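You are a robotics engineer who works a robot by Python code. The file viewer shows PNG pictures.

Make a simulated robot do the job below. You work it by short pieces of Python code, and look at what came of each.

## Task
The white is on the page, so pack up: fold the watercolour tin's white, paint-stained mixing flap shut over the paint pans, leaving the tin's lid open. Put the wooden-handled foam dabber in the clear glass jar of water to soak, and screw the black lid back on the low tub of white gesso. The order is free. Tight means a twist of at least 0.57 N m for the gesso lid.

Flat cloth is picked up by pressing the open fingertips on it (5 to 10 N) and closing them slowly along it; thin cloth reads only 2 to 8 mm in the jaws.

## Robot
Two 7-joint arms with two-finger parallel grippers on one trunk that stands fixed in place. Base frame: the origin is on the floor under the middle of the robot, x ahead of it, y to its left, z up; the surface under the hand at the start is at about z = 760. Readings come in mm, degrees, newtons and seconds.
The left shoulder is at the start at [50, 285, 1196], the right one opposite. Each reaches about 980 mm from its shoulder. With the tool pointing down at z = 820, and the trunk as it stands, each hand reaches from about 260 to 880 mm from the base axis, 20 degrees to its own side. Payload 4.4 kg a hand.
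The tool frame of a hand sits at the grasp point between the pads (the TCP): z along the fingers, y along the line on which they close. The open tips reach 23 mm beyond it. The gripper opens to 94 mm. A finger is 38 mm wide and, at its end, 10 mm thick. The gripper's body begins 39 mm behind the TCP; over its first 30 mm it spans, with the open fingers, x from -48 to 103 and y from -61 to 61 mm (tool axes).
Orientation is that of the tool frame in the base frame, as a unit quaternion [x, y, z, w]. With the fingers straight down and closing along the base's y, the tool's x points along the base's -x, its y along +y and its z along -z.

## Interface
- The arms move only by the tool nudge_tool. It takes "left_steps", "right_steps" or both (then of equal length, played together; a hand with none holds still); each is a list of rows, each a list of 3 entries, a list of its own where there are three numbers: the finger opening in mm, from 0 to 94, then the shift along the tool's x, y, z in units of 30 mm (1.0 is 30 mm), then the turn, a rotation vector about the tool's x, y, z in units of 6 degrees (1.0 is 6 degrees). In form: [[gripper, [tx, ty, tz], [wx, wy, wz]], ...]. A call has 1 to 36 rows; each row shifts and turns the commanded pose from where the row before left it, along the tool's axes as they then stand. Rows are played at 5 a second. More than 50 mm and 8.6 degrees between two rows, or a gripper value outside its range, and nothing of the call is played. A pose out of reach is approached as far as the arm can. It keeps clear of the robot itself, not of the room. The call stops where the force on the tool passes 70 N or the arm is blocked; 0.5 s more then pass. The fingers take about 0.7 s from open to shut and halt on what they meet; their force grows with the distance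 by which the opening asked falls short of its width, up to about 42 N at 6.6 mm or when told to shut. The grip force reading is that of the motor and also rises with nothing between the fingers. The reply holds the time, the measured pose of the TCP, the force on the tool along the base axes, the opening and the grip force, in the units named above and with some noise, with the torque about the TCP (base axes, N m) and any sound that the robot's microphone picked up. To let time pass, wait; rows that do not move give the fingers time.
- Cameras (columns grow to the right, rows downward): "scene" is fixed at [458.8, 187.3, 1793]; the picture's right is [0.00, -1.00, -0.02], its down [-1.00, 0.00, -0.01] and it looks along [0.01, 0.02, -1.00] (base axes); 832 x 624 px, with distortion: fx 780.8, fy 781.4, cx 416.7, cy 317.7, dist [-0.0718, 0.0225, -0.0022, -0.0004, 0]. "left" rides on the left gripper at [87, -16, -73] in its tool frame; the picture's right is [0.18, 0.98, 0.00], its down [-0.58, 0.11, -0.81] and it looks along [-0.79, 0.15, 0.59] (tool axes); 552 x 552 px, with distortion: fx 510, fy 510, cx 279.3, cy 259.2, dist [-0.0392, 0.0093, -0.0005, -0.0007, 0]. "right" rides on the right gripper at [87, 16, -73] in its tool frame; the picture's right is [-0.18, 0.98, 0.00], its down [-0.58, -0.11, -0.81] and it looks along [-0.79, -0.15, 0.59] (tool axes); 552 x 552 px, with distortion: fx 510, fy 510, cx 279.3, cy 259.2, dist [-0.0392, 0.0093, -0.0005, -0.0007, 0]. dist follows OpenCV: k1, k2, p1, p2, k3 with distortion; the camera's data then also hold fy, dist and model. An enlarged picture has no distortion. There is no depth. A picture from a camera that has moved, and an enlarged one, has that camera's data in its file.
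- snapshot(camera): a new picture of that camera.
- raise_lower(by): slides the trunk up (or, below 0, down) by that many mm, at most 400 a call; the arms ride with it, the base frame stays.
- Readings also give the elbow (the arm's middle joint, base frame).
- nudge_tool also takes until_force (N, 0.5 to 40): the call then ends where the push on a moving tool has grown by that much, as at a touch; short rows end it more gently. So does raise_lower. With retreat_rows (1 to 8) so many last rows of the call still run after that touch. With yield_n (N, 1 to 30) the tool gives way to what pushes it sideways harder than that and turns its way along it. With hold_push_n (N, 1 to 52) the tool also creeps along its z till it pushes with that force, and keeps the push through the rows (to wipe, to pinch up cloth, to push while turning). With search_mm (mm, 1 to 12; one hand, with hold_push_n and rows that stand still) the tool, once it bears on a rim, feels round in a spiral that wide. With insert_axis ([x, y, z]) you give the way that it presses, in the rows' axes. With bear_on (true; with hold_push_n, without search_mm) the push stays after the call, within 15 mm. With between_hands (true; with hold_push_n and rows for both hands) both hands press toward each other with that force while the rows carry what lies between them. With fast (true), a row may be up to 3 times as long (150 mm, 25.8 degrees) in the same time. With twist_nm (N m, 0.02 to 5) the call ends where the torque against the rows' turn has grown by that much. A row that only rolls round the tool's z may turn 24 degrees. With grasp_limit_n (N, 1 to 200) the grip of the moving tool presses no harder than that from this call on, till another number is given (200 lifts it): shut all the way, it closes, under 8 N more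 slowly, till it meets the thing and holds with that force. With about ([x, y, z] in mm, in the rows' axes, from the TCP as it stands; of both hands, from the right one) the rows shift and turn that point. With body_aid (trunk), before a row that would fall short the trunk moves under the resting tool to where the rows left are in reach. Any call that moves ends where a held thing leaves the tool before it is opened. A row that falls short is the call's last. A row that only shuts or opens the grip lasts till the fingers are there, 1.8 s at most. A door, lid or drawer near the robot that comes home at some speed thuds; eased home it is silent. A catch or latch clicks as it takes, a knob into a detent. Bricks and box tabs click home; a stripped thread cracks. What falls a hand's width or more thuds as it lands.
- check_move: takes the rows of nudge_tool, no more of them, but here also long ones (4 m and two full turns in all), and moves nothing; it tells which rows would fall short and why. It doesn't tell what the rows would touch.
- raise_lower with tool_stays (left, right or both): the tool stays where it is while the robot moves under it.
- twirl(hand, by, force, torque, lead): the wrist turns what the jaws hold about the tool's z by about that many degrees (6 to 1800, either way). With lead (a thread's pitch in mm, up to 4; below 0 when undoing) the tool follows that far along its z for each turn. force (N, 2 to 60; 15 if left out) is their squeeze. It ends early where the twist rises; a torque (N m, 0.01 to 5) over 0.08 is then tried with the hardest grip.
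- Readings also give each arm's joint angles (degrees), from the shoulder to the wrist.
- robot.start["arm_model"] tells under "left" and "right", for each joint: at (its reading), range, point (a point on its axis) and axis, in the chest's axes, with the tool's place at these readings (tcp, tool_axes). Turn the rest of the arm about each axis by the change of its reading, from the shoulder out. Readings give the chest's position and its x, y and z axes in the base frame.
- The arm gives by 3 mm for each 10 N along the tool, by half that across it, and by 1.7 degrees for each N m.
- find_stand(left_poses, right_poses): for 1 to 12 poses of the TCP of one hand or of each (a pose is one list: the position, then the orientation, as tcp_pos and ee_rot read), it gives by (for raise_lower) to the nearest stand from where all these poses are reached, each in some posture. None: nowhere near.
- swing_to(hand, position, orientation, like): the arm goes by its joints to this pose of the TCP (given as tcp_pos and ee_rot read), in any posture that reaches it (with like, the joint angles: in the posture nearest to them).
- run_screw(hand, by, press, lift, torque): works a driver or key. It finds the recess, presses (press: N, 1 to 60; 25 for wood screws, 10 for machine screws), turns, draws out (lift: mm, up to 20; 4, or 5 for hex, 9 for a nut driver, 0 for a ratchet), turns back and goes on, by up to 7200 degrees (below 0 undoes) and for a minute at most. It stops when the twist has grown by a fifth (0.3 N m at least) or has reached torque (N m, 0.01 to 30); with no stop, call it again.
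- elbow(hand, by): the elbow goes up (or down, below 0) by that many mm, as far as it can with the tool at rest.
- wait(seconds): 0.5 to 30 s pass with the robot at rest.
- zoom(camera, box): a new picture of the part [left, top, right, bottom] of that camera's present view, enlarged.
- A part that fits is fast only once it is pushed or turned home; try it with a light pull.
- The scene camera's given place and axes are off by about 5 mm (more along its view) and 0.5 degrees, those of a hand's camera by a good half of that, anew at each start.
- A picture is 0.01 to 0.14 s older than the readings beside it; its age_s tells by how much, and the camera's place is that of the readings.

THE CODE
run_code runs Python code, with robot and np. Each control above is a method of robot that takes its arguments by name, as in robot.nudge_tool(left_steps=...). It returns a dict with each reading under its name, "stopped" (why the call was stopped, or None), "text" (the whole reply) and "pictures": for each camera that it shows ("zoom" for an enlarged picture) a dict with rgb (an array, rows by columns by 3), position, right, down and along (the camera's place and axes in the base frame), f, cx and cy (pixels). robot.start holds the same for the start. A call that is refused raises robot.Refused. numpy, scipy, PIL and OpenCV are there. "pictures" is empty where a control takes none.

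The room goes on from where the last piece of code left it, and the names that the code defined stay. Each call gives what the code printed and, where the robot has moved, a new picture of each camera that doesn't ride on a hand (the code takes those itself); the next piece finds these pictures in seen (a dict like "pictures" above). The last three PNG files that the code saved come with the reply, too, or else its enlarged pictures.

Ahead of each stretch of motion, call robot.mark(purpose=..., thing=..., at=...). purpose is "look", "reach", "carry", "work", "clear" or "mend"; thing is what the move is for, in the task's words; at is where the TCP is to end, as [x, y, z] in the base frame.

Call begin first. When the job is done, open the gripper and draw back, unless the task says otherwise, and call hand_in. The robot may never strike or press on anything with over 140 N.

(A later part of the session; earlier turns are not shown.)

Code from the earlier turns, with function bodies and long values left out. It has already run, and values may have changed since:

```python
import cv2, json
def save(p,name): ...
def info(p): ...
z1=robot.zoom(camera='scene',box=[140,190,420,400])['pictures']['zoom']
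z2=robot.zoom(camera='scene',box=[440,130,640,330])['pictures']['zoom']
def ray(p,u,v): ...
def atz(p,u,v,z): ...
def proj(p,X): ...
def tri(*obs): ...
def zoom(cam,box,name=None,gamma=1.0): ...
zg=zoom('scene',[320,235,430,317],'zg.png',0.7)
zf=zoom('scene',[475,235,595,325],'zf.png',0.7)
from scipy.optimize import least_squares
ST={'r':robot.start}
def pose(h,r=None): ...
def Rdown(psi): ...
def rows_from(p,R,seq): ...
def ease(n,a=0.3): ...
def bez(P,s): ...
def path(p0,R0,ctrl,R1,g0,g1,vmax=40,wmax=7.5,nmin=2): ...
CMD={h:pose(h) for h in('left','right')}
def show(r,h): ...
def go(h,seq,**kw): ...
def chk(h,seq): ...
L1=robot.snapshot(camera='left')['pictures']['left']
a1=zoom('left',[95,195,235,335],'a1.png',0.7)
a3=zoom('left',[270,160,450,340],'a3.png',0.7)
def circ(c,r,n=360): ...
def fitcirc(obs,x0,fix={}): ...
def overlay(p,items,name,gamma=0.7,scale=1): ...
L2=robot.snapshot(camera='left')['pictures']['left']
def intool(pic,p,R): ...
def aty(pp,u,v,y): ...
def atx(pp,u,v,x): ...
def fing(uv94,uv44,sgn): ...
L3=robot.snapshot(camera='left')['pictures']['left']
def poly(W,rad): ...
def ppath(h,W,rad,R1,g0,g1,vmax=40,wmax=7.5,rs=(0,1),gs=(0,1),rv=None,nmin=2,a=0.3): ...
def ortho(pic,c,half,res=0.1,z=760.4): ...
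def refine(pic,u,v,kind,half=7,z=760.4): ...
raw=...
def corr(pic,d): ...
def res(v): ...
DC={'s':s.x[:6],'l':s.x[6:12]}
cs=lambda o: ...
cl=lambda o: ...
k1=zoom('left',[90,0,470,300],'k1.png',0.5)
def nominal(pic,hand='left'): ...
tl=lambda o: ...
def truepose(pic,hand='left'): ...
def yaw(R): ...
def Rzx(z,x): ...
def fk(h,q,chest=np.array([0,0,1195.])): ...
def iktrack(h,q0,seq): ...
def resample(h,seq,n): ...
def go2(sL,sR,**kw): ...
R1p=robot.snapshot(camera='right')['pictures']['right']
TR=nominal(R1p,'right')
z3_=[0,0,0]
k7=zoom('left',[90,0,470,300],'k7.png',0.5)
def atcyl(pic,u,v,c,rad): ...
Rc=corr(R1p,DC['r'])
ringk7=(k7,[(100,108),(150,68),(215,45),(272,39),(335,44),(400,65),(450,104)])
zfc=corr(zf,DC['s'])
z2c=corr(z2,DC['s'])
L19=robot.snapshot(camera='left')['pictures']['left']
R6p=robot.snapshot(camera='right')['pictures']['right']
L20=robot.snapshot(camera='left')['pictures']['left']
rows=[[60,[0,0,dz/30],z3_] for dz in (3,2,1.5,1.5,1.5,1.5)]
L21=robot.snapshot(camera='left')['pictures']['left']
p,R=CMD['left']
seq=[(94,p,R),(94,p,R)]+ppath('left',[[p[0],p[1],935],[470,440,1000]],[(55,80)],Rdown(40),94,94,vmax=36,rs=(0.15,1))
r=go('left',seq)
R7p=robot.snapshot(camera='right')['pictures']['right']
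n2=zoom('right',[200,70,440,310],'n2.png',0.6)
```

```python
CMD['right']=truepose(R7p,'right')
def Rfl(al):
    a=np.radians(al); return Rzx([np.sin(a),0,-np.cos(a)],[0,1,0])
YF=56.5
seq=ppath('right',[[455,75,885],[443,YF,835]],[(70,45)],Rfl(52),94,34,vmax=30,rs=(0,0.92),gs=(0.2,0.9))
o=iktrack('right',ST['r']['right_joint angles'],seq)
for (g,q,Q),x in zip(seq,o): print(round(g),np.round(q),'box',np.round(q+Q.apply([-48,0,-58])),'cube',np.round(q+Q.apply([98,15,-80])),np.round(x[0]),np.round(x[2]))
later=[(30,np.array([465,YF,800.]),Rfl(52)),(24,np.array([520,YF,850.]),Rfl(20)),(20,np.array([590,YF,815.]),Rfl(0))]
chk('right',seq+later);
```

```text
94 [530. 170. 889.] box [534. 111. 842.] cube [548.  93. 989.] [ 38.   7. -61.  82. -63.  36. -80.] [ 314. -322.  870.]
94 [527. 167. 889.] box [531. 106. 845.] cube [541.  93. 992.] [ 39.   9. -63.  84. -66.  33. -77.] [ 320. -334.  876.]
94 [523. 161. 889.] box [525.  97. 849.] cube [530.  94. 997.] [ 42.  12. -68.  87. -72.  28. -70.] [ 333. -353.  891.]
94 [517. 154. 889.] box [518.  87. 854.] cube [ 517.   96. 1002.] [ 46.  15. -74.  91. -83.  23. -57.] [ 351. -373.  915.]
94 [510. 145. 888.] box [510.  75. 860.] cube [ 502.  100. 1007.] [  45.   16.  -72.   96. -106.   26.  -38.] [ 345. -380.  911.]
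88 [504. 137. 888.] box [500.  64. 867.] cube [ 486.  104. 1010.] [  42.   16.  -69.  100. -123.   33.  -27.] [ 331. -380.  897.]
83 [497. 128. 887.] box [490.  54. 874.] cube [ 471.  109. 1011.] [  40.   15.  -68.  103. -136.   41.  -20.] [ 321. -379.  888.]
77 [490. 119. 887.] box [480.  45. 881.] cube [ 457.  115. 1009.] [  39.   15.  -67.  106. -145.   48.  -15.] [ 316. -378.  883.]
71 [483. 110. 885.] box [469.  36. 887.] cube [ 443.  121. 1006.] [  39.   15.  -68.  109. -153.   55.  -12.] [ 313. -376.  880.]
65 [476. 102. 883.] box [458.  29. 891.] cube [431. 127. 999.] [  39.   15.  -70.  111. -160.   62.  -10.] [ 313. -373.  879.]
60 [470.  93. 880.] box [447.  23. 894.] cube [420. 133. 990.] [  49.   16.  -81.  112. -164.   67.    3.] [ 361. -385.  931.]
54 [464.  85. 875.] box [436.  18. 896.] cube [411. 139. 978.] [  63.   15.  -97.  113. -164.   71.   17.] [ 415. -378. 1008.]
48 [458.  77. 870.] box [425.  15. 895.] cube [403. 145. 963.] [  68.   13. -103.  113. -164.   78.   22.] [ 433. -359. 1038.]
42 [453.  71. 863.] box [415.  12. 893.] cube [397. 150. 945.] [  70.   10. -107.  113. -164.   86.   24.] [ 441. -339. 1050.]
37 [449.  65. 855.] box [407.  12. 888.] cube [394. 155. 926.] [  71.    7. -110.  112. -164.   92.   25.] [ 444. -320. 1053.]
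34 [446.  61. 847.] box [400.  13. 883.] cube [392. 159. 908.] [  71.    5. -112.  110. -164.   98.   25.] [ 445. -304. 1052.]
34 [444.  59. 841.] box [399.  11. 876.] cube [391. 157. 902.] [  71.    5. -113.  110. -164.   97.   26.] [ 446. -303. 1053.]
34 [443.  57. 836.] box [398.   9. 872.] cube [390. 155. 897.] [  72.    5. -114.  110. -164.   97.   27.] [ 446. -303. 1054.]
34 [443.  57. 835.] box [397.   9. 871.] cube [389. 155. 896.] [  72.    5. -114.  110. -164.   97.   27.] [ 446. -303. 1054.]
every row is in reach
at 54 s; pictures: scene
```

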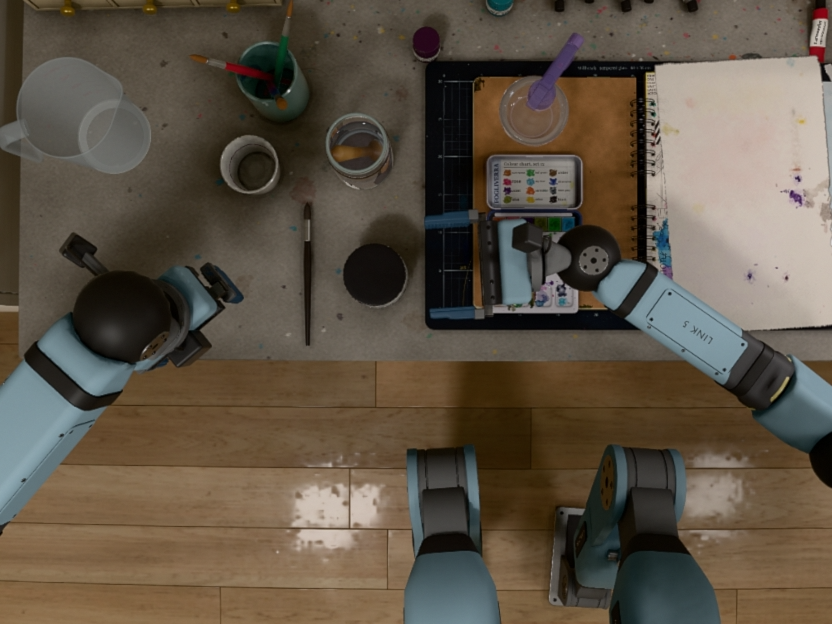

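```python
robot.mark(purpose='reach',thing='mixing flap of the watercolour tin',at=[470,56,800])
seq=ppath('right',[[462,75,885],[448,YF,835]],[(70,45)],Rfl(46),94,50,vmax=30,rs=(0,0.92),gs=(0.2,0.9))
r=go('right',seq)
R8p=robot.snapshot(camera='right')['pictures']['right'];save(R8p,'R8.png');print(truepose(R8p,'right')[0])
p1=zoom('right',[130,0,470,340],'p1.png',0.7)
```

```text
t 58.2 stopped None
  right tcp_pos [447.6, 56.2, 835.5]
  right ee_rot [0.649, 0.651, 0.279, 0.277]
  right wrist_force [0.0, 0.3, -0.2]
  right torque [0.02, -0.02, -0.02]
  right opening 49.9
  right finger_force 0.0
  right joint angles [68.9, 7.2, -108.8, 109.5, -160.9, 94.8, 21.4]
  right elbow [439.4, -321.6, 1038.1]
  chest [-1.0, 0.2, 1194.8]
[447.39511136  56.38942743 836.62165401]
at 58 s; pictures: scene, R8.png, p1.png
```

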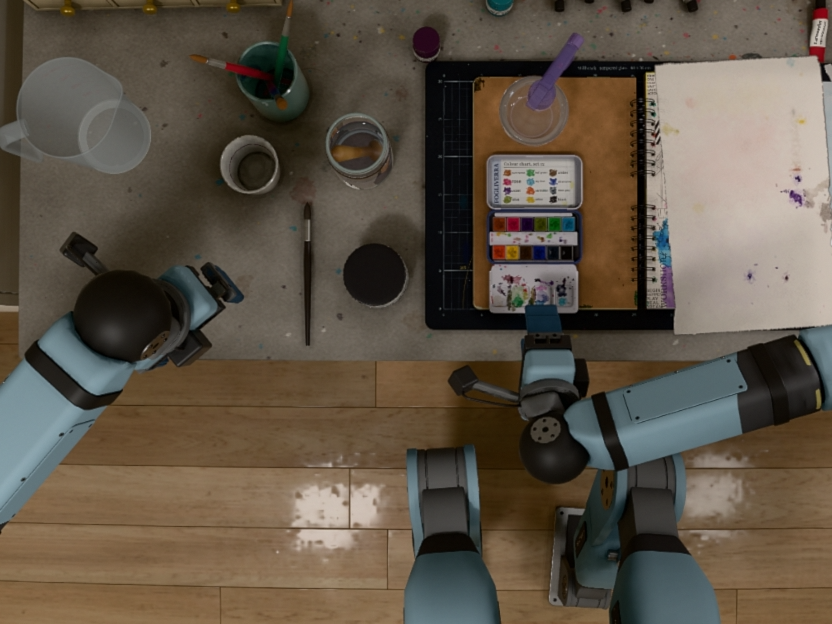

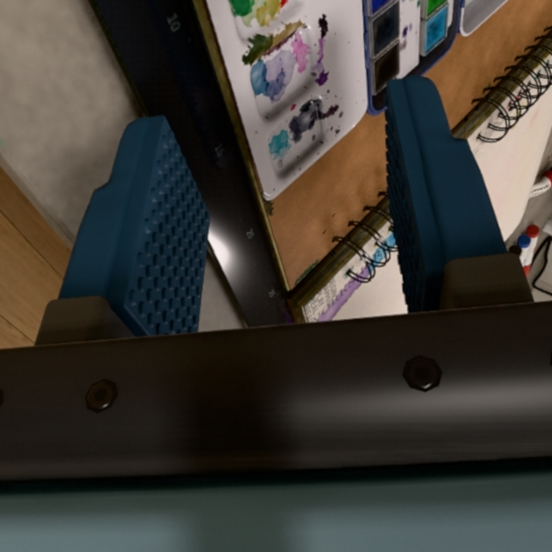

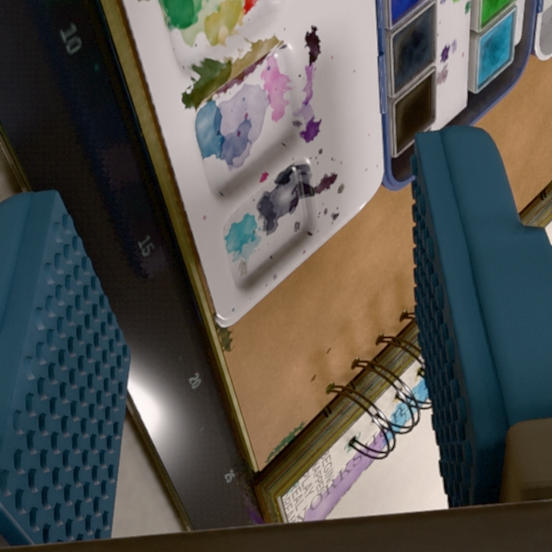

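```python
p2=zoom('right',[225,70,385,230],'p2.png',0.7)
p3=zoom('right',[290,0,450,160],'p3.png',0.7)
p4=zoom('right',[150,0,310,160],'p4.png',0.6)
cr=lambda pic,u,v:(corr(pic,DC['r']),u,v); csx=lambda pic,u,v:(corr(pic,DC['s']),u,v)
for n,a_,b_ in [('red dot',(zf,539,422),(p1,264,177)),('purple',(zf,528,333),(p1,312,129)),('dark',(zf,430,314),(p1,313,43)),('10',(zf,310,553),(p1,71,38)),('15',(zf,574,553),(p1,146,246)),('20',(z2,589,579),(p1,195,381)),('25',(z2,709,579),(p1,229,478)),('book corner',(z2,719,560),(p1,257,472))]:
    print(n,tri(csx(*a_),cr(*b_)))
```

```text
red dot (array([500.78941505,  32.56907715, 788.04926655]), [1.7, 1.7])
purple (array([517.14165459,  34.53130899, 788.04166763]), [1.5, 1.5])
dark (array([520.46154433,  52.80262655, 788.35000704]), [1.4, 1.4])
10 (array([476.19443192,  73.45676908, 773.73440821]), [1.5, 1.5])
15 (array([476.89271406,  23.16470627, 771.16175709]), [1.8, 1.8])
20 (array([477.22390845, -27.08286627, 769.90689637]), [2.0, 2.0])
25 (array([477.17502266, -77.62246136, 769.33413305]), [1.8, 1.8])
book corner (array([485.25648659, -80.54700901, 773.57541703]), [2.0, 2.0])
at 58 s; pictures: p2.png, p3.png, p4.png
```

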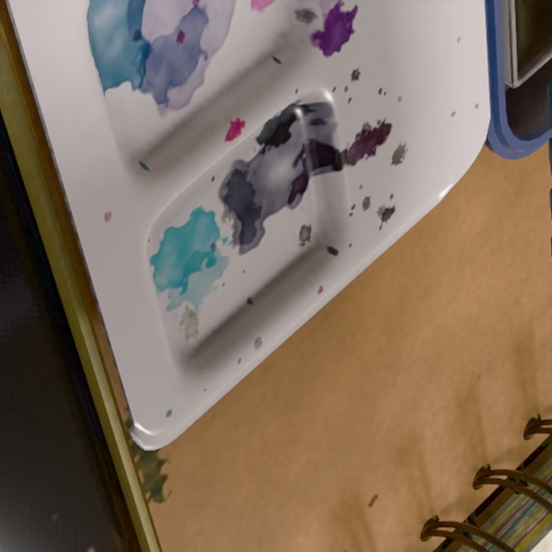

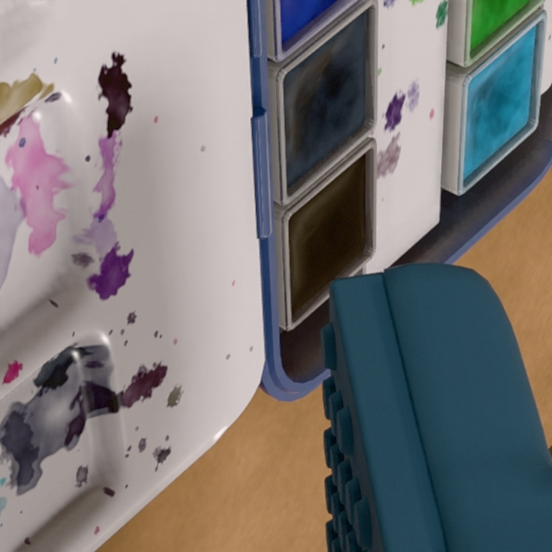

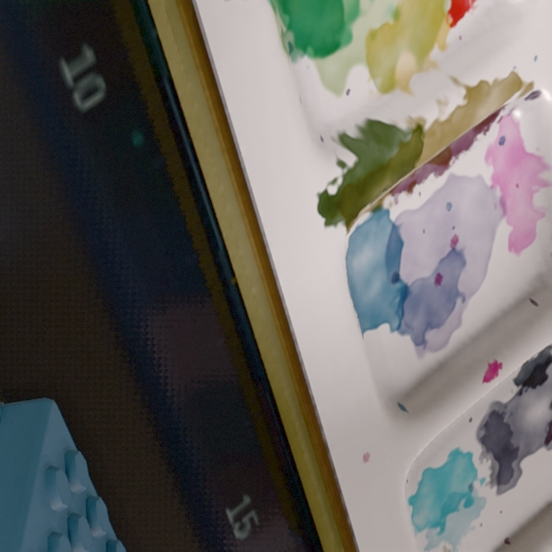

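```python
raw['D']=('b',[('s',z1,592,243),('s',zg,140,276),('l',a1,422,65),('r',R1p,347,203)])
raw['C']=('b',[('s',z1,458,118),('l',a3,118,93),('l',L2,311,302),('r',R1p,443,123),('r',n2,527,78)])
raw['E']=('w',[('s',z1,444,430),('l',L1,118,99),('l',L3,71,213),('r',n2,46,117)])
raw['G']=('b',[('s',z1,362,464),('l',L1,110,38),('l',L2,61,157),('r',n2,15,47)])
raw.pop('P',None)
PT={}
for k,(kind,l) in raw.items():
    PT[k]=('t',[(cam,pic,refine(pic,u,v,kind,half=7 if kind=='b' else 5)[0]) for cam,pic,u,v in l])
def two(a_,b_): return [('s',a_[0],a_[1:]),('r',b_[0],b_[1:])]
PT['n10']=('m',two((zf,310,553),(p4,83,77)));PT['n15']=('m',two((zf,574,553),(p4,243,519)))
PT['n20']=('m',two((z2,589,579),(p1,195,381)));PT['n25']=('m',two((z2,709,579),(p1,229,478)))
PT['red']=('f',two((zf,539,422),(p2,235,130)));PT['pinkdot']=('f',two((zf,528,519),(p2,108,216)))
PT['bluedot']=('f',two((zf,684,514),(p2,168,413)));PT['olive']=('f',two((zf,645,294),(p2,399,154)))
PT['d1']=('f',two((zf,499,249),(p3,203,148)));PT['d2']=('f',two((zf,659,217),(p3,251,349)));PT['d3']=('f',two((zf,648,241),(p3,228,357)))
PT['hinge']=('f',two((zf,504,201),(p3,258,117)));PT['hinge2']=('f',two((zf,584,202),(p3,264,236)))
PT['bookdot']=('f',two((z2,541,469),(p2,373,501))) if False else None; PT.pop('bookdot')
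PT['bookc']=('f',two((z2,719,560),(p1,257,472)))
keys=list(PT)
X0={k:tri(*[(corr(pic,DC[cam]),*uv) for cam,pic,uv in PT[k][1]])[0] for k in keys}
TR8=nominal(R8p,'right');TL2=nominal(L2)
def res2(v):
    D={'s':v[:6],'l':v[6:12],'r':v[12:18]};zt,zm=v[18:20];out=[]
    for i,k in enumerate(keys):
        X=v[20+3*i:23+3*i]
        for cam,pic,uv in PT[k][1]:
            o,d=ray(corr(pic,D[cam]),*uv);out+=list(np.cross(d,X-o)/0.35)
        if PT[k][0]=='t': out.append((X[2]-zt)/0.05)
        if PT[k][0]=='m': out.append((X[2]-zm)/0.05)
    out+=list(v[:3]/[4,4,8])+list(v[3:6]/0.4)+list(v[6:9]/2)+list(v[9:12]/0.25)+list(v[12:15]/2)+list(v[15:18]/0.25)+[(zt-760)/2]
    T=corr(TL2,D['l']);a=aty(T,393,113,22.9);b=aty(T,189,80,-22.9)
    T=corr(TR,D['r']);c=aty(T,75,130,-47.7);d=aty(T,494,65,47.7)
    T=corr(TR8,D['r']);e=aty(T,163,116,-25.6);f=aty(T,387,82,25.6)
    res2.f=(a,b,c,d,e,f)
    for u,w in((a,b),(c,d),(e,f),((a+b)/2,(c+d)/2),((a+b)/2,(e+f)/2)): out+=[(u[0]-w[0])/0.6,(u[2]-w[2])/0.6]
    return out
s=least_squares(res2,np.r_[DC['s'],DC['l'],DC['r'],761,768,np.concatenate([X0[k] for k in keys])])
print(np.round(s.x[:20],2),np.sqrt(np.mean(s.fun**2)));res2(s.x);print(np.round(res2.f,1))
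sd=np.sqrt(np.diag(np.linalg.inv(s.jac.T@s.jac)));print(np.round(sd[:20],2))
for i,k in enumerate(keys):
    if PT[k][0]!='t': print(k,np.round(s.x[20+3*i:23+3*i],1),np.round(sd[20+3*i:23+3*i],1))
DC2={'s':s.x[:6],'l':s.x[6:12],'r':s.x[12:18]}
```

```text
[-7.4000e-01 -1.2000e+00  1.7700e+00  1.5000e-01  9.0000e-02 -1.4000e-01
 -7.0000e-02  5.6000e-01  1.6000e+00 -7.0000e-02 -3.0000e-02 -8.0000e-02
 -3.4000e-01  1.1900e+00 -4.7000e-01  3.0000e-02 -3.6000e-01 -3.5000e-01
  7.6064e+02  7.6654e+02] 0.4061511586690378
[[ 18.2  22.9  22.2]
 [ 18.3 -22.9  22. ]
 [ 18.2 -47.7  21.6]
 [ 18.8  47.7  21.3]
 [ 18.  -25.6  22. ]
 [ 17.8  25.6  22.2]]
[2.92 3.16 1.31 0.17 0.16 0.05 0.12 0.47 0.42 0.08 0.05 0.07 0.17 0.65
 0.44 0.15 0.06 0.11 0.53 0.62]
n10 [476.   72.3 766.5] [0.4 0.5 0.6]
n15 [476.   22.3 766.5] [0.4 0.6 0.6]
n20 [476.  -27.4 766.5] [0.4 0.8 0.6]
n25 [475.8 -77.6 766.5] [0.5 0.9 0.6]
red [500.3  31.8 783.5] [0.5 0.6 0.7]
pinkdot [482.2  33.8 783.7] [0.5 0.6 0.8]
bluedot [483.2   4.7 783.2] [0.5 0.7 0.7]
olive [524.3  12.  783. ] [0.5 0.6 0.7]
d1 [532.6  39.1 783.1] [0.6 0.5 0.7]
d2 [538.6   9.2 782.7] [0.6 0.6 0.7]
d3 [534.1  11.3 783.1] [0.6 0.6 0.7]
hinge [541.5  38.1 783.4] [0.6 0.5 0.7]
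hinge2 [541.4  23.3 783.4] [0.6 0.6 0.7]
bookc [484.  -80.8 770.4] [0.5 0.9 0.7]
at 58 s; pictures: none, as the robot has not moved
```

```python
DC=DC2
HX,HZ,RF=541.3,783.3,63.1
print('edge',atz(corr(zf,DC['s']),400,540,783.4),atz(corr(zf,DC['s']),100,400,783.4),atz(corr(zf,DC['s']),713,400,783.4))
YF=56.0
def fork(px,pz,al,g):
    a=np.radians(al);t=np.array([np.sin(a),0,-np.cos(a)]);y=np.array([np.cos(a),0,np.sin(a)])
    return (g,np.array([px,YF,pz])-22.5*t+g/2*y,Rfl(al))
def tipP(pic,g):
    p_,R_=truepose(pic,'right');return p_+R_.apply([0,-g/2,22.5]),p_+R_.apply([0,g/2,22.5])
CMD['right']=truepose(R8p,'right');print(tipP(R8p,50))
seq=[fork(449,799.5,46,45),fork(455,792,46,36),fork(461,784.5,46,27),fork(466,779,46,22),fork(470,777,46,22),fork(472,776.5,46,22)]
r=go('right',seq,until_force=5)
R9p=robot.snapshot(camera='right')['pictures']['right'];save(R9p,'R9.png');print(tipP(R9p,r['right_opening']))
q1=zoom('right',[150,30,420,300],'q1.png',0.6)
```

```text
edge [478.09842997  57.52851566 783.4       ] [504.17362582 113.5240981  783.4       ] [ 5.04362962e+02 -7.24857738e-01  7.83400000e+02]
(array([446.32228848,  56.38419931, 803.00470852]), array([480.93885893,  56.46572581, 839.08359991]))
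t 60.4 stopped None
  right tcp_pos [462.2, 55.9, 798.0]
  right ee_rot [0.65, 0.651, 0.278, 0.276]
  right wrist_force [-0.3, -0.8, -1.0]
  right torque [0.02, 0.02, -0.02]
  right opening 21.6
  right finger_force 0.1
  right joint angles [73.9, 4.1, -117.6, 104.4, -157.3, 87.3, 29.0]
  right elbow [452.0, -297.6, 1072.8]
  chest [-1.0, 0.0, 1195.6]
(array([472.35172002,  55.89572351, 776.32654024]), array([487.36492561,  55.911344  , 791.85597725]))
at 60 s; pictures: scene, R9.png, q1.png
```

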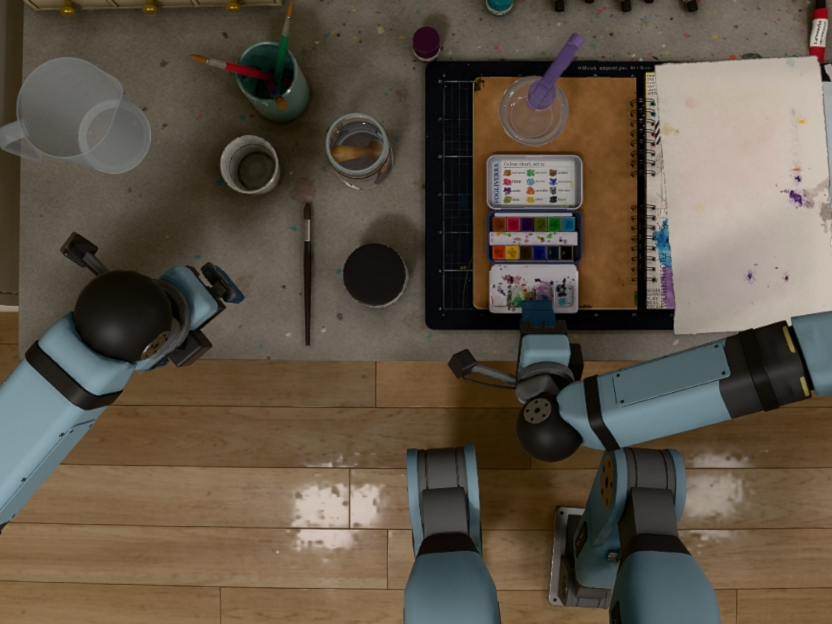

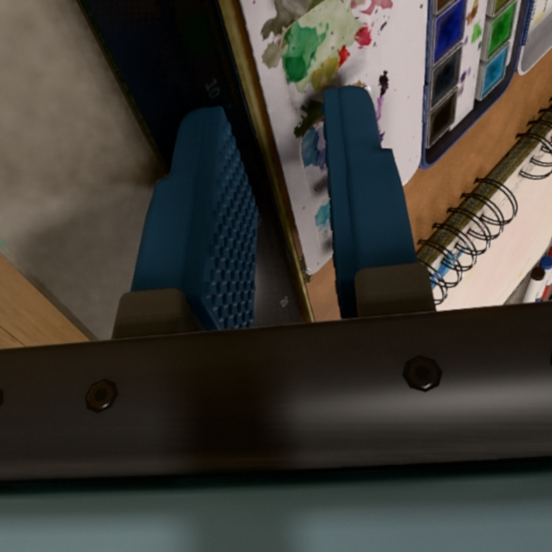

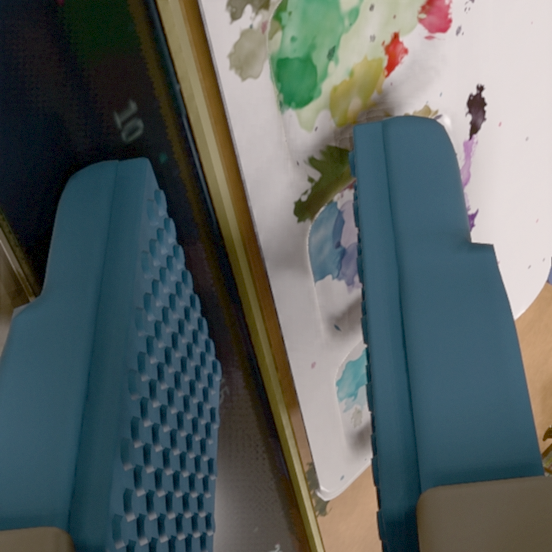

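```python
print('pinkdot',tri(csx(zf,528,519),cr(q1,314,366)),'n10',tri(csx(zf,310,553),cr(q1,129,123)),'dark',tri(csx(zf,430,314),cr(q1,477,108)))
print('edge pts',[np.round(atz(corr(q1,DC['r']),*uv,783.2),1) for uv in[(198,0),(255,230),(318,485)]])
def arc(beta):
    # beta: angle of the near tip about the hinge, 0 = open side, level
    rr=np.interp(beta,[-7,0,20,50,90,115],[58.3,58,56.5,53.5,50,47.5]); al=np.interp(beta,[-7,0,30,60,90,115],[46,46,40,29,15,7]); g=np.interp(beta,[0,90,115],[22,20,19])
    b=np.radians(beta);return HX-rr*np.cos(b),HZ+rr*np.sin(b),al,g
for b in (-7,-3,0,10,20,30,45,60,75,90,100,112):
    px,pz,al,g=arc(b);a=np.radians(al);F=np.array([px+g*np.cos(a)-HX,pz+g*np.sin(a)-HZ]);print(b,round(px,1),round(pz,1),round(al),'|F|',round(np.hypot(*F),1))
CMD['right']=truepose(R9p,'right')
seqA=[fork(476,776.3,46,22),fork(480.5,776.3,46,22),fork(483,777,46,22)]+[fork(*arc(b)) for b in (-3,2,8,15,22,29,36,42,46)]
seqB=[fork(*arc(b)) for b in (51,58,66,74,82,89,95,101,106,110)]
chk('right',seqA+seqB);
```

```text
pinkdot (array([482.16933776,  33.83287775, 783.88366177]), [0.1, 0.1]) n10 (array([475.90082736,  72.49357093, 767.24136007]), [0.0, 0.0]) dark (array([520.49595744,  52.14124447, 783.41118965]), [0.2, 0.2])
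edge pts [array([478.5,  90.8, 783.2]), array([478.5,  61.6, 783.2]), array([478.4,   8.2, 783.2])]
-7 483.4 776.2 46 |F| 43.5
-3 483.3 780.3 46 |F| 44.6
0 483.3 783.3 46 |F| 45.6
10 484.9 793.2 44 |F| 47.8
20 488.2 802.6 42 |F| 50.1
30 493.2 811.0 40 |F| 52.2
45 503.1 821.5 34 |F| 54.3
60 515.0 828.9 29 |F| 56.2
75 528.0 832.9 22 |F| 57.5
90 541.3 833.3 15 |F| 58.5
100 549.8 831.6 12 |F| 59.1
112 559.2 827.6 8 |F| 59.7
every row is in reach
at 60 s; pictures: scene
```

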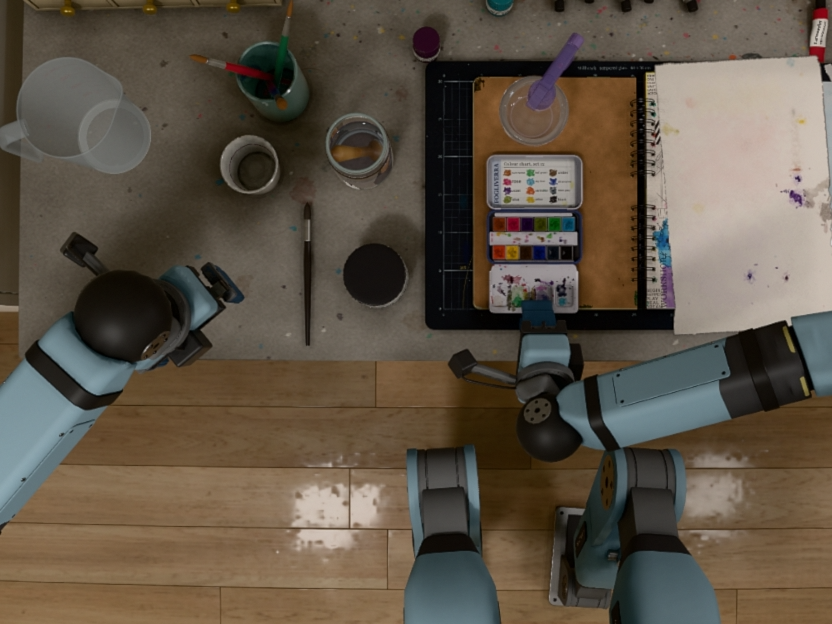

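```python
robot.mark(purpose='work',thing='mixing flap of the watercolour tin',at=[590,56,812])
def arc(beta,d=7.0,hx=HX,hz=HZ):
    al=np.interp(beta,[0,15,45,75,103],[46,45,33,15,-2]); b=np.radians(beta);a=np.radians(al)
    E=np.array([hx-62.9*np.cos(b)-0.7*np.sin(b),hz+62.9*np.sin(b)-0.7*np.cos(b)]);P=E+d*np.array([np.sin(a),-np.cos(a)])
    return P[0],P[1],al
seqA=[fork(476,776.3,46,22),fork(480.5,776.3,46,22),fork(483,776.6,46,22)]+[fork(*arc(b),g) for b,g in ((2,22),(7,22),(13,22),(20,18),(27,14),(34,14),(40,14),(45,14))]
print([np.round(arc(b),1).tolist() for b in (0,2,45,90,103)])
r=go('right',seqA)
R10p=robot.snapshot(camera='right')['pictures']['right'];save(R10p,'R10.png');print(tipP(R10p,r['right_opening']))
t1=zoom('scene',[440,130,640,330],'t1.png',0.8)
```

```text
[[483.4, 777.7, 46.0], [483.4, 779.9, 45.9], [500.1, 821.4, 33.0], [541.3, 839.2, 5.9], [554.5, 837.7, -2.0]]
t 63.0 stopped None
  right tcp_pos [493.6, 55.9, 843.1]
  right ee_rot [0.68, 0.677, 0.199, 0.201]
  right wrist_force [0.6, -0.1, -0.4]
  right torque [-0.01, 0.01, 0.01]
  right opening 13.7
  right finger_force 0.2
  right joint angles [77.7, 7.5, -109.1, 103.5, -139.8, 81.9, 18.1]
  right elbow [456.8, -322.3, 1099.3]
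  chest [-1.0, 0.1, 1195.6]
(array([500.24387019,  55.83899135, 821.17431873]), array([511.76416994,  55.79927271, 828.58856962]))
at 63 s; pictures: scene, R10.png, t1.png
```

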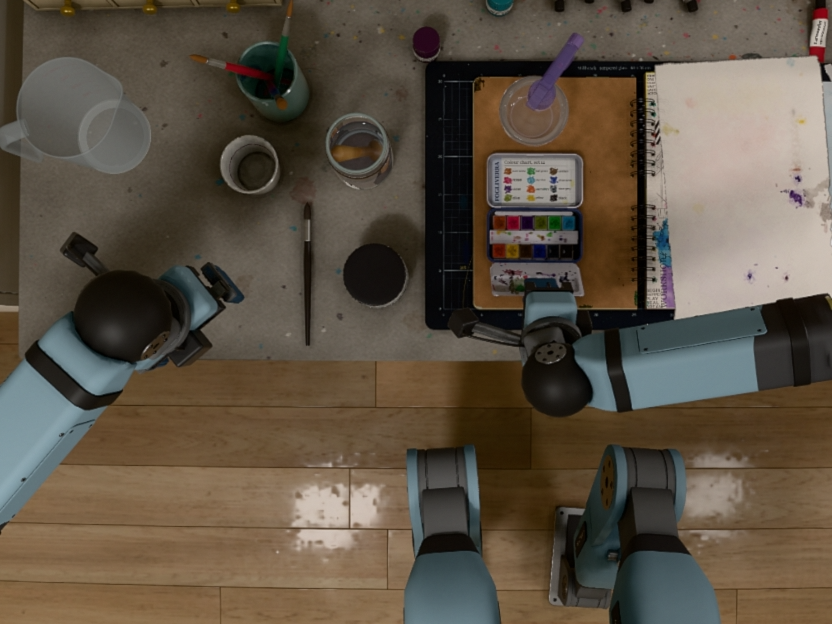

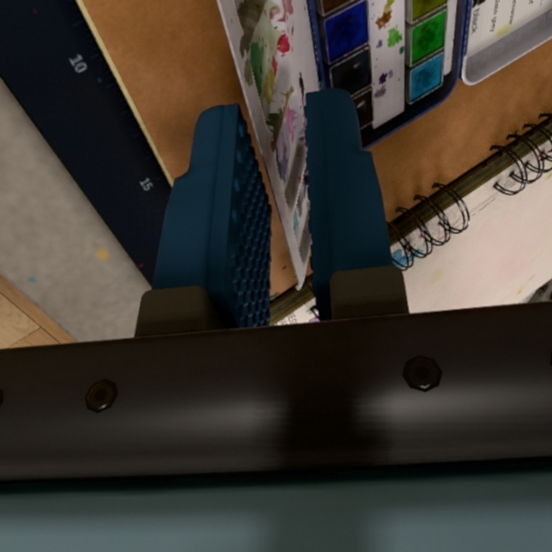

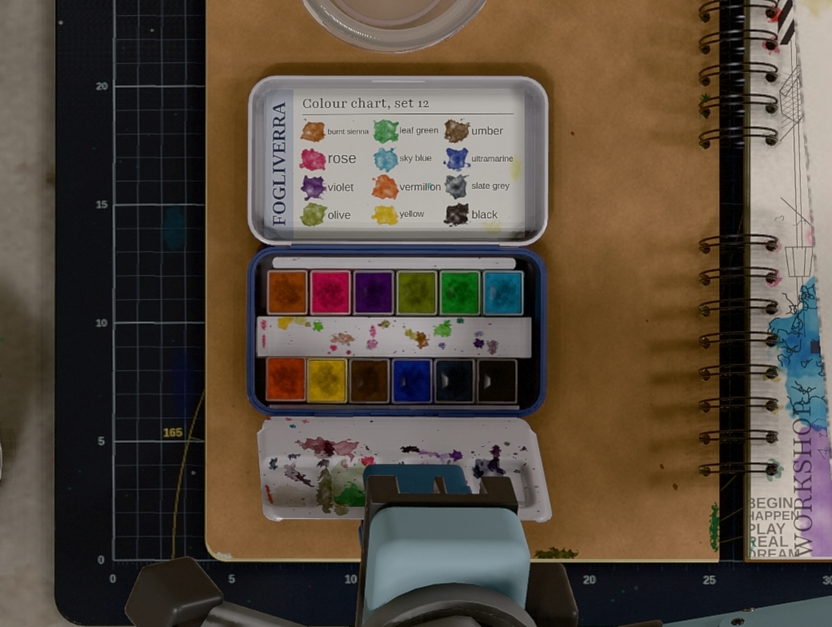

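```python
t2=zoom('right',[170,30,400,310],'t2.png',0.6)
def tinshift(pic):
    a=cv2.cvtColor(np.asarray(z2['rgb']).astype(np.uint8),cv2.COLOR_RGB2GRAY).astype(np.float32);b=cv2.cvtColor(np.asarray(pic['rgb']).astype(np.uint8),cv2.COLOR_RGB2GRAY).astype(np.float32)
    out=[]
    for (x0,y0,x1,y1) in[(262,95,370,175),(430,95,530,175)]:
        m=cv2.matchTemplate(b,a[y0:y1,x0:x1],cv2.TM_CCOEFF_NORMED);_,mx,_,loc=cv2.minMaxLoc(m)
        out.append((np.round((atz(pic,loc[0],loc[1],778)-atz(z2,x0,y0,778))[:2],1).tolist(),round(mx,2)))
    return out
print(tinshift(t1))
def edge_angle(pic,pts,hx,hz=HZ,rad=63.0):
    out=[]
    for uv in pts:
        o,d=ray(pic,*uv);oc=np.array([o[0]-hx,o[2]-hz]);dd=d[[0,2]];A=dd@dd;B=2*oc@dd;C=oc@oc-rad**2;t=(-B-np.sqrt(max(B*B-4*A*C,0)))/(2*A);X=o+t*d
        out.append((round(np.degrees(np.arctan2(X[2]-hz,hx-X[0])),1),np.round(X,1).tolist()))
    return out
print(edge_angle(corr(t1,DC['s']),[(290,520),(535,521)],543.2))
print(edge_angle(corr(R10p,DC['r']),[(218,0),(258,145),(298,280)],543.2))
print(robot.wait(seconds=0.5)['right_mean force'])
```

```text
[([2.1, -0.8], 0.94), ([2.1, -0.8], 0.97)]
[(np.float64(44.4), [498.2, 103.2, 827.4]), (np.float64(44.1), [498.0, 6.5, 827.2])]
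[(np.float64(45.6), [499.1, 100.6, 828.3]), (np.float64(45.1), [498.7, 66.5, 827.9]), (np.float64(45.3), [498.9, 9.8, 828.1])]
[-0.22, 0.13, -0.11]
at 63 s; pictures: scene, t2.png
```

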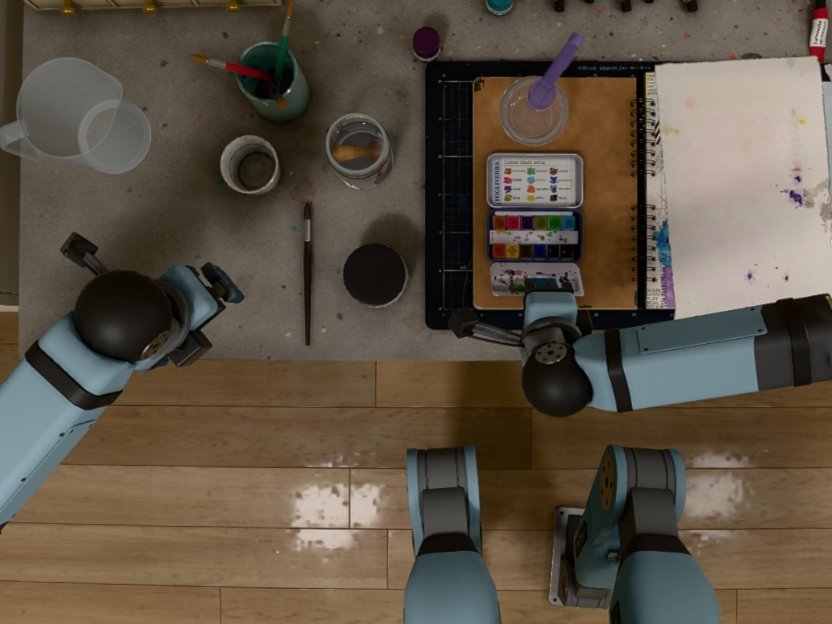

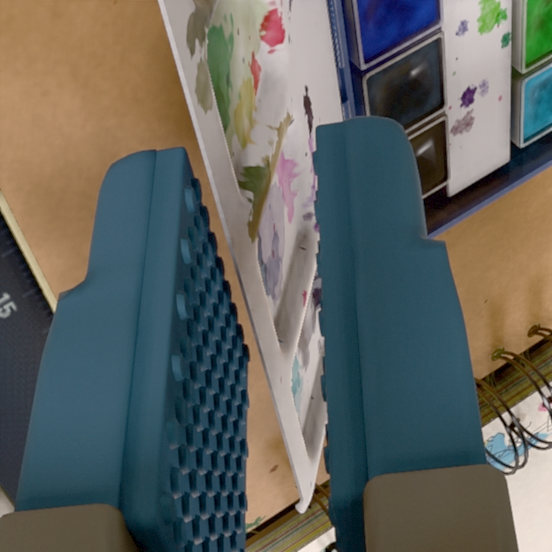

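```python
CMD['right']=truepose(R10p,'right');HX2=543.4
seqB=[fork(*arc(b,d=7.5,hx=HX2),14) for b in (47,53,60,67,74,81,87,93,98,101)]
r=go('right',seqB); print([l for l in r['text'].split('\n') if 'sound' in l or 'hear' in l])
R11p=robot.snapshot(camera='right')['pictures']['right'];save(R11p,'R11.png');print(tipP(R11p,r['right_opening']))
t3=zoom('scene',[440,130,640,330],'t3.png',0.8);print(tinshift(t3))
t4=zoom('right',[170,30,400,310],'t4.png',0.6)
```

```text
t 65.7 stopped None
  right tcp_pos [562.3, 56.1, 859.8]
  right ee_rot [0.706, 0.708, -0.005, -0.007]
  right wrist_force [-0.2, 0.3, 1.0]
  right torque [0.02, 0.01, 0.01]
  right opening 13.7
  right finger_force 0.0
  right joint angles [76.4, 7.9, -96.9, 82.9, -101.5, 79.9, -13.4]
  right elbow [456.8, -321.5, 1093.5]
  chest [-0.8, 0.1, 1195.6]
[]
(array([556.26925107,  57.00053301, 837.90739999]), array([569.96766961,  57.03935783, 837.70289535]))
[([2.1, -0.8], 0.93), ([2.1, -0.8], 0.8)]
at 66 s; pictures: scene, R11.png, t3.png, t4.png
```

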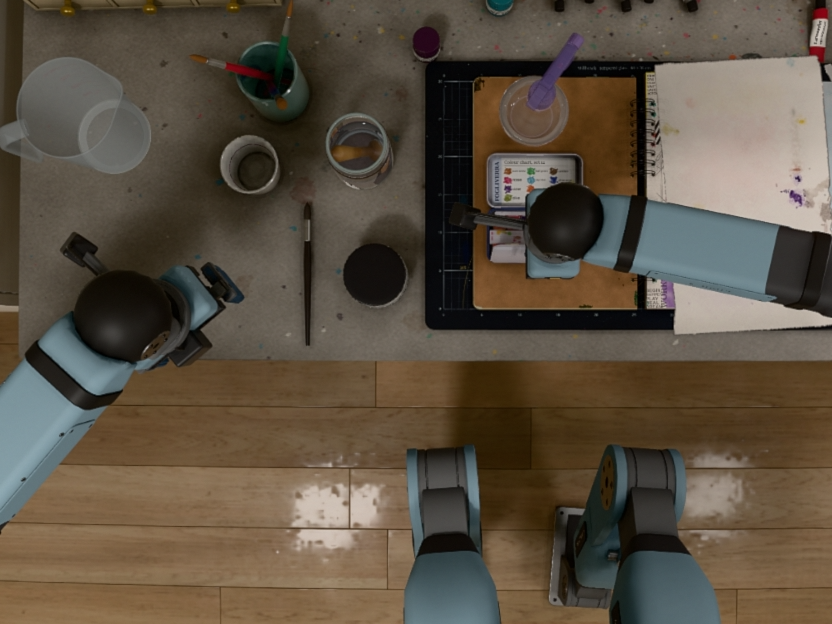

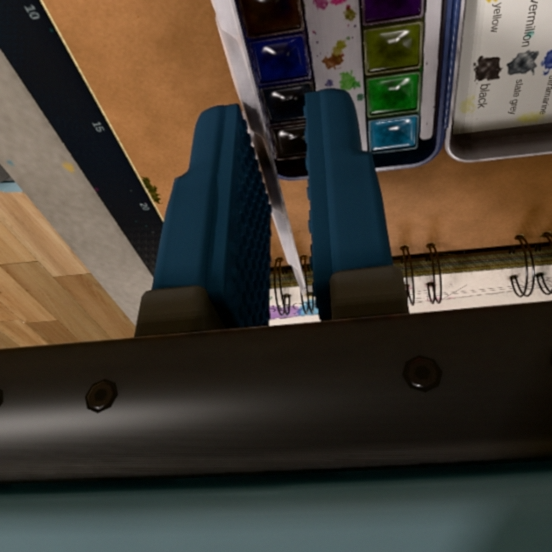

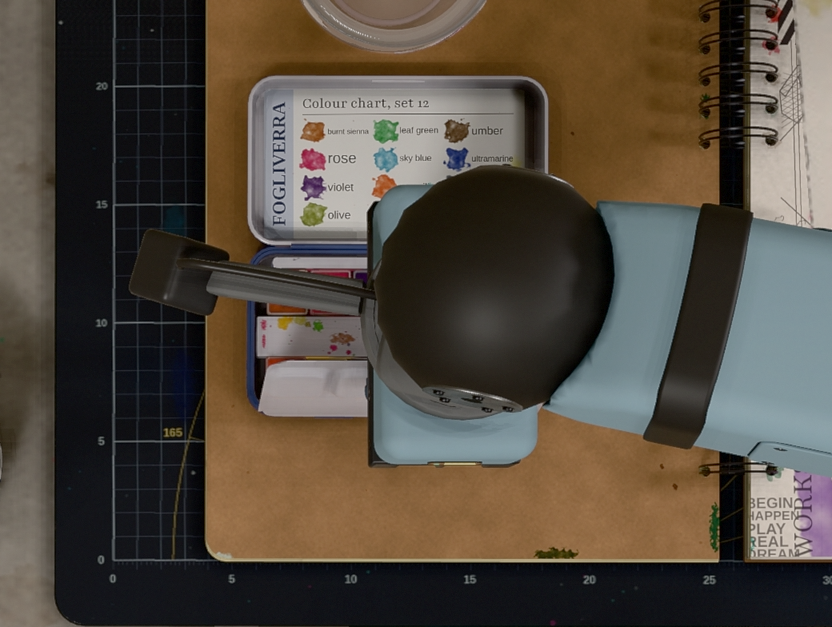

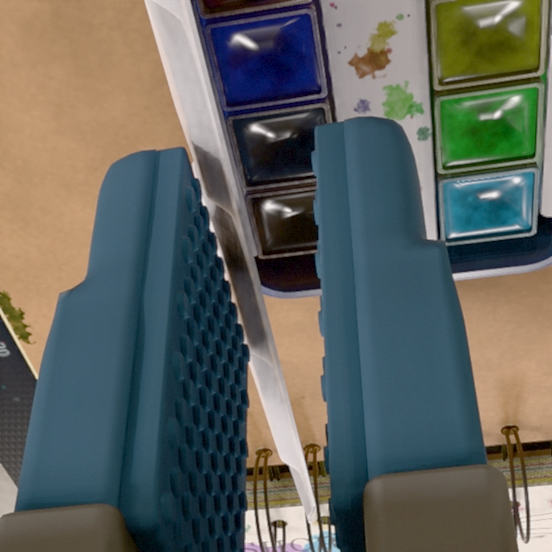

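```python
print(edge_angle(corr(t3,DC['s']),[(290,361),(350,361)],HX2))
CMD['right']=truepose(R11p,'right')
W=[(13.5,52.5,0,20),(14.5,48.5,0,24),(16,44.5,0,24),(18.5,40.5,0,24),(21.5,36.5,0,24),(24,32.5,0,27.5),(26.5,28.5,0,27.5),(28.5,25,0,27.5),(29.5,23,0,27.5)]
for x,z,al,g in W:
    rr=np.hypot(x,z);gam=np.arctan2(z,x)-np.arcsin(3/rr);print(round(rr,1),'flap',round(np.degrees(gam)),'edge x',round(63*np.cos(gam),1),'far pad',x+g,'|F|',round(np.hypot(x+g,z),1))
seqC=[fork(HX2+x,HZ+z,al,g) for x,z,al,g in W]
r=go('right',seqC); print([l for l in r['text'].split('\n') if 'sound' in l or 'hear' in l])
R12p=robot.snapshot(camera='right')['pictures']['right'];save(R12p,'R12.png');print(tipP(R12p,r['right_opening']))
t5=zoom('scene',[440,130,640,330],'t5.png',0.8);print(tinshift(t5))
t6=zoom('right',[150,0,450,300],'t6.png',0.6)
```

```text
[(np.float64(104.8), [559.5, 104.8, 844.2]), (np.float64(104.8), [559.5, 81.5, 844.2])]
54.2 flap 72 edge x 19.0 far pad 33.5 |F| 62.3
50.6 flap 70 edge x 21.6 far pad 38.5 |F| 61.9
47.3 flap 67 edge x 25.0 far pad 40 |F| 59.8
44.5 flap 62 edge x 30.0 far pad 42.5 |F| 58.7
42.4 flap 55 edge x 35.7 far pad 45.5 |F| 58.3
40.4 flap 49 edge x 41.1 far pad 51.5 |F| 60.9
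38.9 flap 43 edge x 46.3 far pad 54.0 |F| 61.1
37.9 flap 37 edge x 50.5 far pad 56.0 |F| 61.3
37.4 flap 33 edge x 52.6 far pad 57.0 |F| 61.5
t 67.8 stopped None
  right tcp_pos [583.8, 54.8, 826.8]
  right ee_rot [0.706, 0.708, 0.003, 0.0]
  right wrist_force [0.4, 0.0, -0.5]
  right torque [0.0, 0.02, 0.01]
  right opening 27.7
  right finger_force 0.4
  right joint angles [74.6, 6.5, -98.0, 77.4, -103.2, 77.1, -16.8]
  right elbow [452.8, -314.2, 1085.0]
  chest [-0.9, 0.1, 1195.6]
[]
(array([570.00707398,  55.14941981, 806.40143994]), array([597.70681122,  55.21659814, 806.50165925]))
[([1.7, -0.4], 0.84), ([1.1, 59.5], 0.52)]
at 68 s; pictures: scene, R12.png, t5.png, t6.png
```

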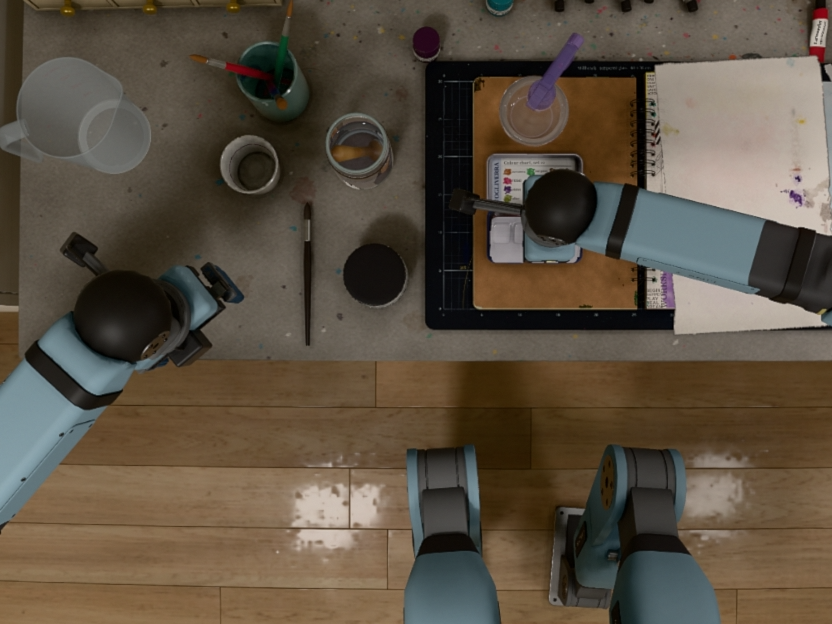

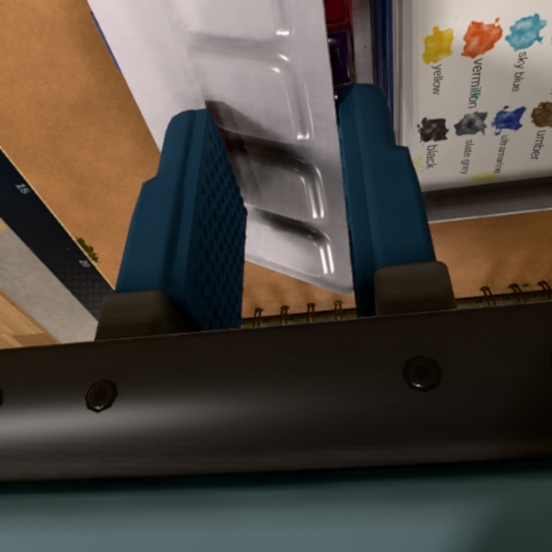

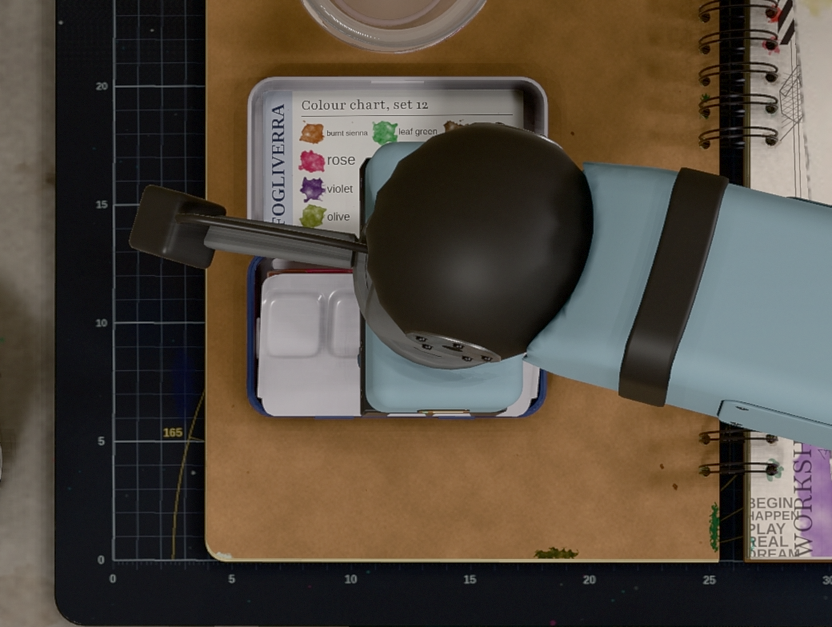

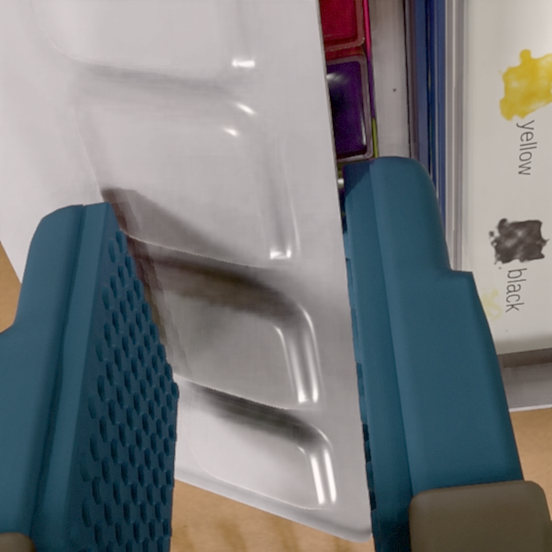

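```python
print(edge_angle(corr(t5,DC['s']),[(290,274),(345,274)],543.0),edge_angle(corr(t6,DC['r']),[(320,0),(335,180)],543.0))
CMD['right']=truepose(R12p,'right');HX3=543.0
W=[(25,20.5,0,31),(23,17.5,0,35),(24.5,14,0,35),(26.5,11.5,0,35),(28.5,10.5,0,35),(31,10,0,35),(35,10,0,35),(40,10,0,35),(44,9.5,0,35)]
seqD=[fork(HX3+x,HZ+z,al,g) for x,z,al,g in W]
r=go('right',seqD); print(r['text'])
R13p=robot.snapshot(camera='right')['pictures']['right'];save(R13p,'R13.png');print(tipP(R13p,r['right_opening']))
t7=zoom('scene',[440,130,640,330],'t7.png',0.8);print(tinshift(t7))
t8=zoom('right',[130,0,450,320],'t8.png',0.6)
```

```text
[(np.float64(150.0), [597.6, 102.2, 814.8]), (np.float64(150.0), [597.6, 80.2, 814.8])] [(np.float64(151.1), [598.2, 96.8, 813.7]), (np.float64(150.0), [597.6, 77.1, 814.8])]
t 70.0 stopped None
  right tcp_pos [605.6, 55.4, 815.4]
  right ee_rot [0.709, 0.705, -0.001, 0.003]
  right wrist_force [-0.4, -0.1, -0.1]
  right torque [-0.01, 0.02, -0.01]
  right opening 34.9
  right finger_force 0.1
  right joint angles [73.8, 4.8, -98.2, 71.8, -103.0, 76.4, -19.9]
  right elbow [455.0, -298.8, 1074.6]
  chest [-1.0, 0.1, 1195.6]
t: 70.0
left_tcp_pos: [469.1, 441.4, 998.4]
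left_ee_rot: [0.941, 0.338, -0.001, 0.002]
left_wrist_force: [-0.8, 0.5, -0.6]
left_torque: [0.03, 0.01, 0.0]
left_opening: 93.7
left_finger_force: 0.0
left_joint angles: [67.3, 77.2, -70.0, 119.4, 84.7, -90.4, -99.1]
left_elbow: [156.5, 689.5, 1160.3]
right_tcp_pos: [605.6, 55.4, 815.4]
right_ee_rot: [0.709, 0.705, -0.001, 0.003]
right_wrist_force: [-0.4, -0.1, -0.1]
right_torque: [-0.01, 0.02, -0.01]
right_opening: 34.9
right_finger_force: 0.1
right_joint angles: [73.8, 4.8, -98.2, 71.8, -103.0, 76.4, -19.9]
right_elbow: [455.0, -298.8, 1074.6]
right joints allow a turn about the tool's z of: [220.0, -150.0]
trunk travel left (down, up): [-275.0, 289.0]
chest position: [-1.0, 0.1, 1195.6]
chest axes: [[1.0, 0.0, 0.0], [0.0, 1.0, 0.0], [0.0, 0.0, 1.0]]
heard: thud
(array([588.83853294,  55.93686587, 791.77133332]), array([623.73776606,  55.74765455, 791.90447543]))
[([0.8, -0.4], 0.47), ([-82.4, -36.8], 0.48)]
at 70 s; pictures: scene, R13.png, t7.png, t8.png
```

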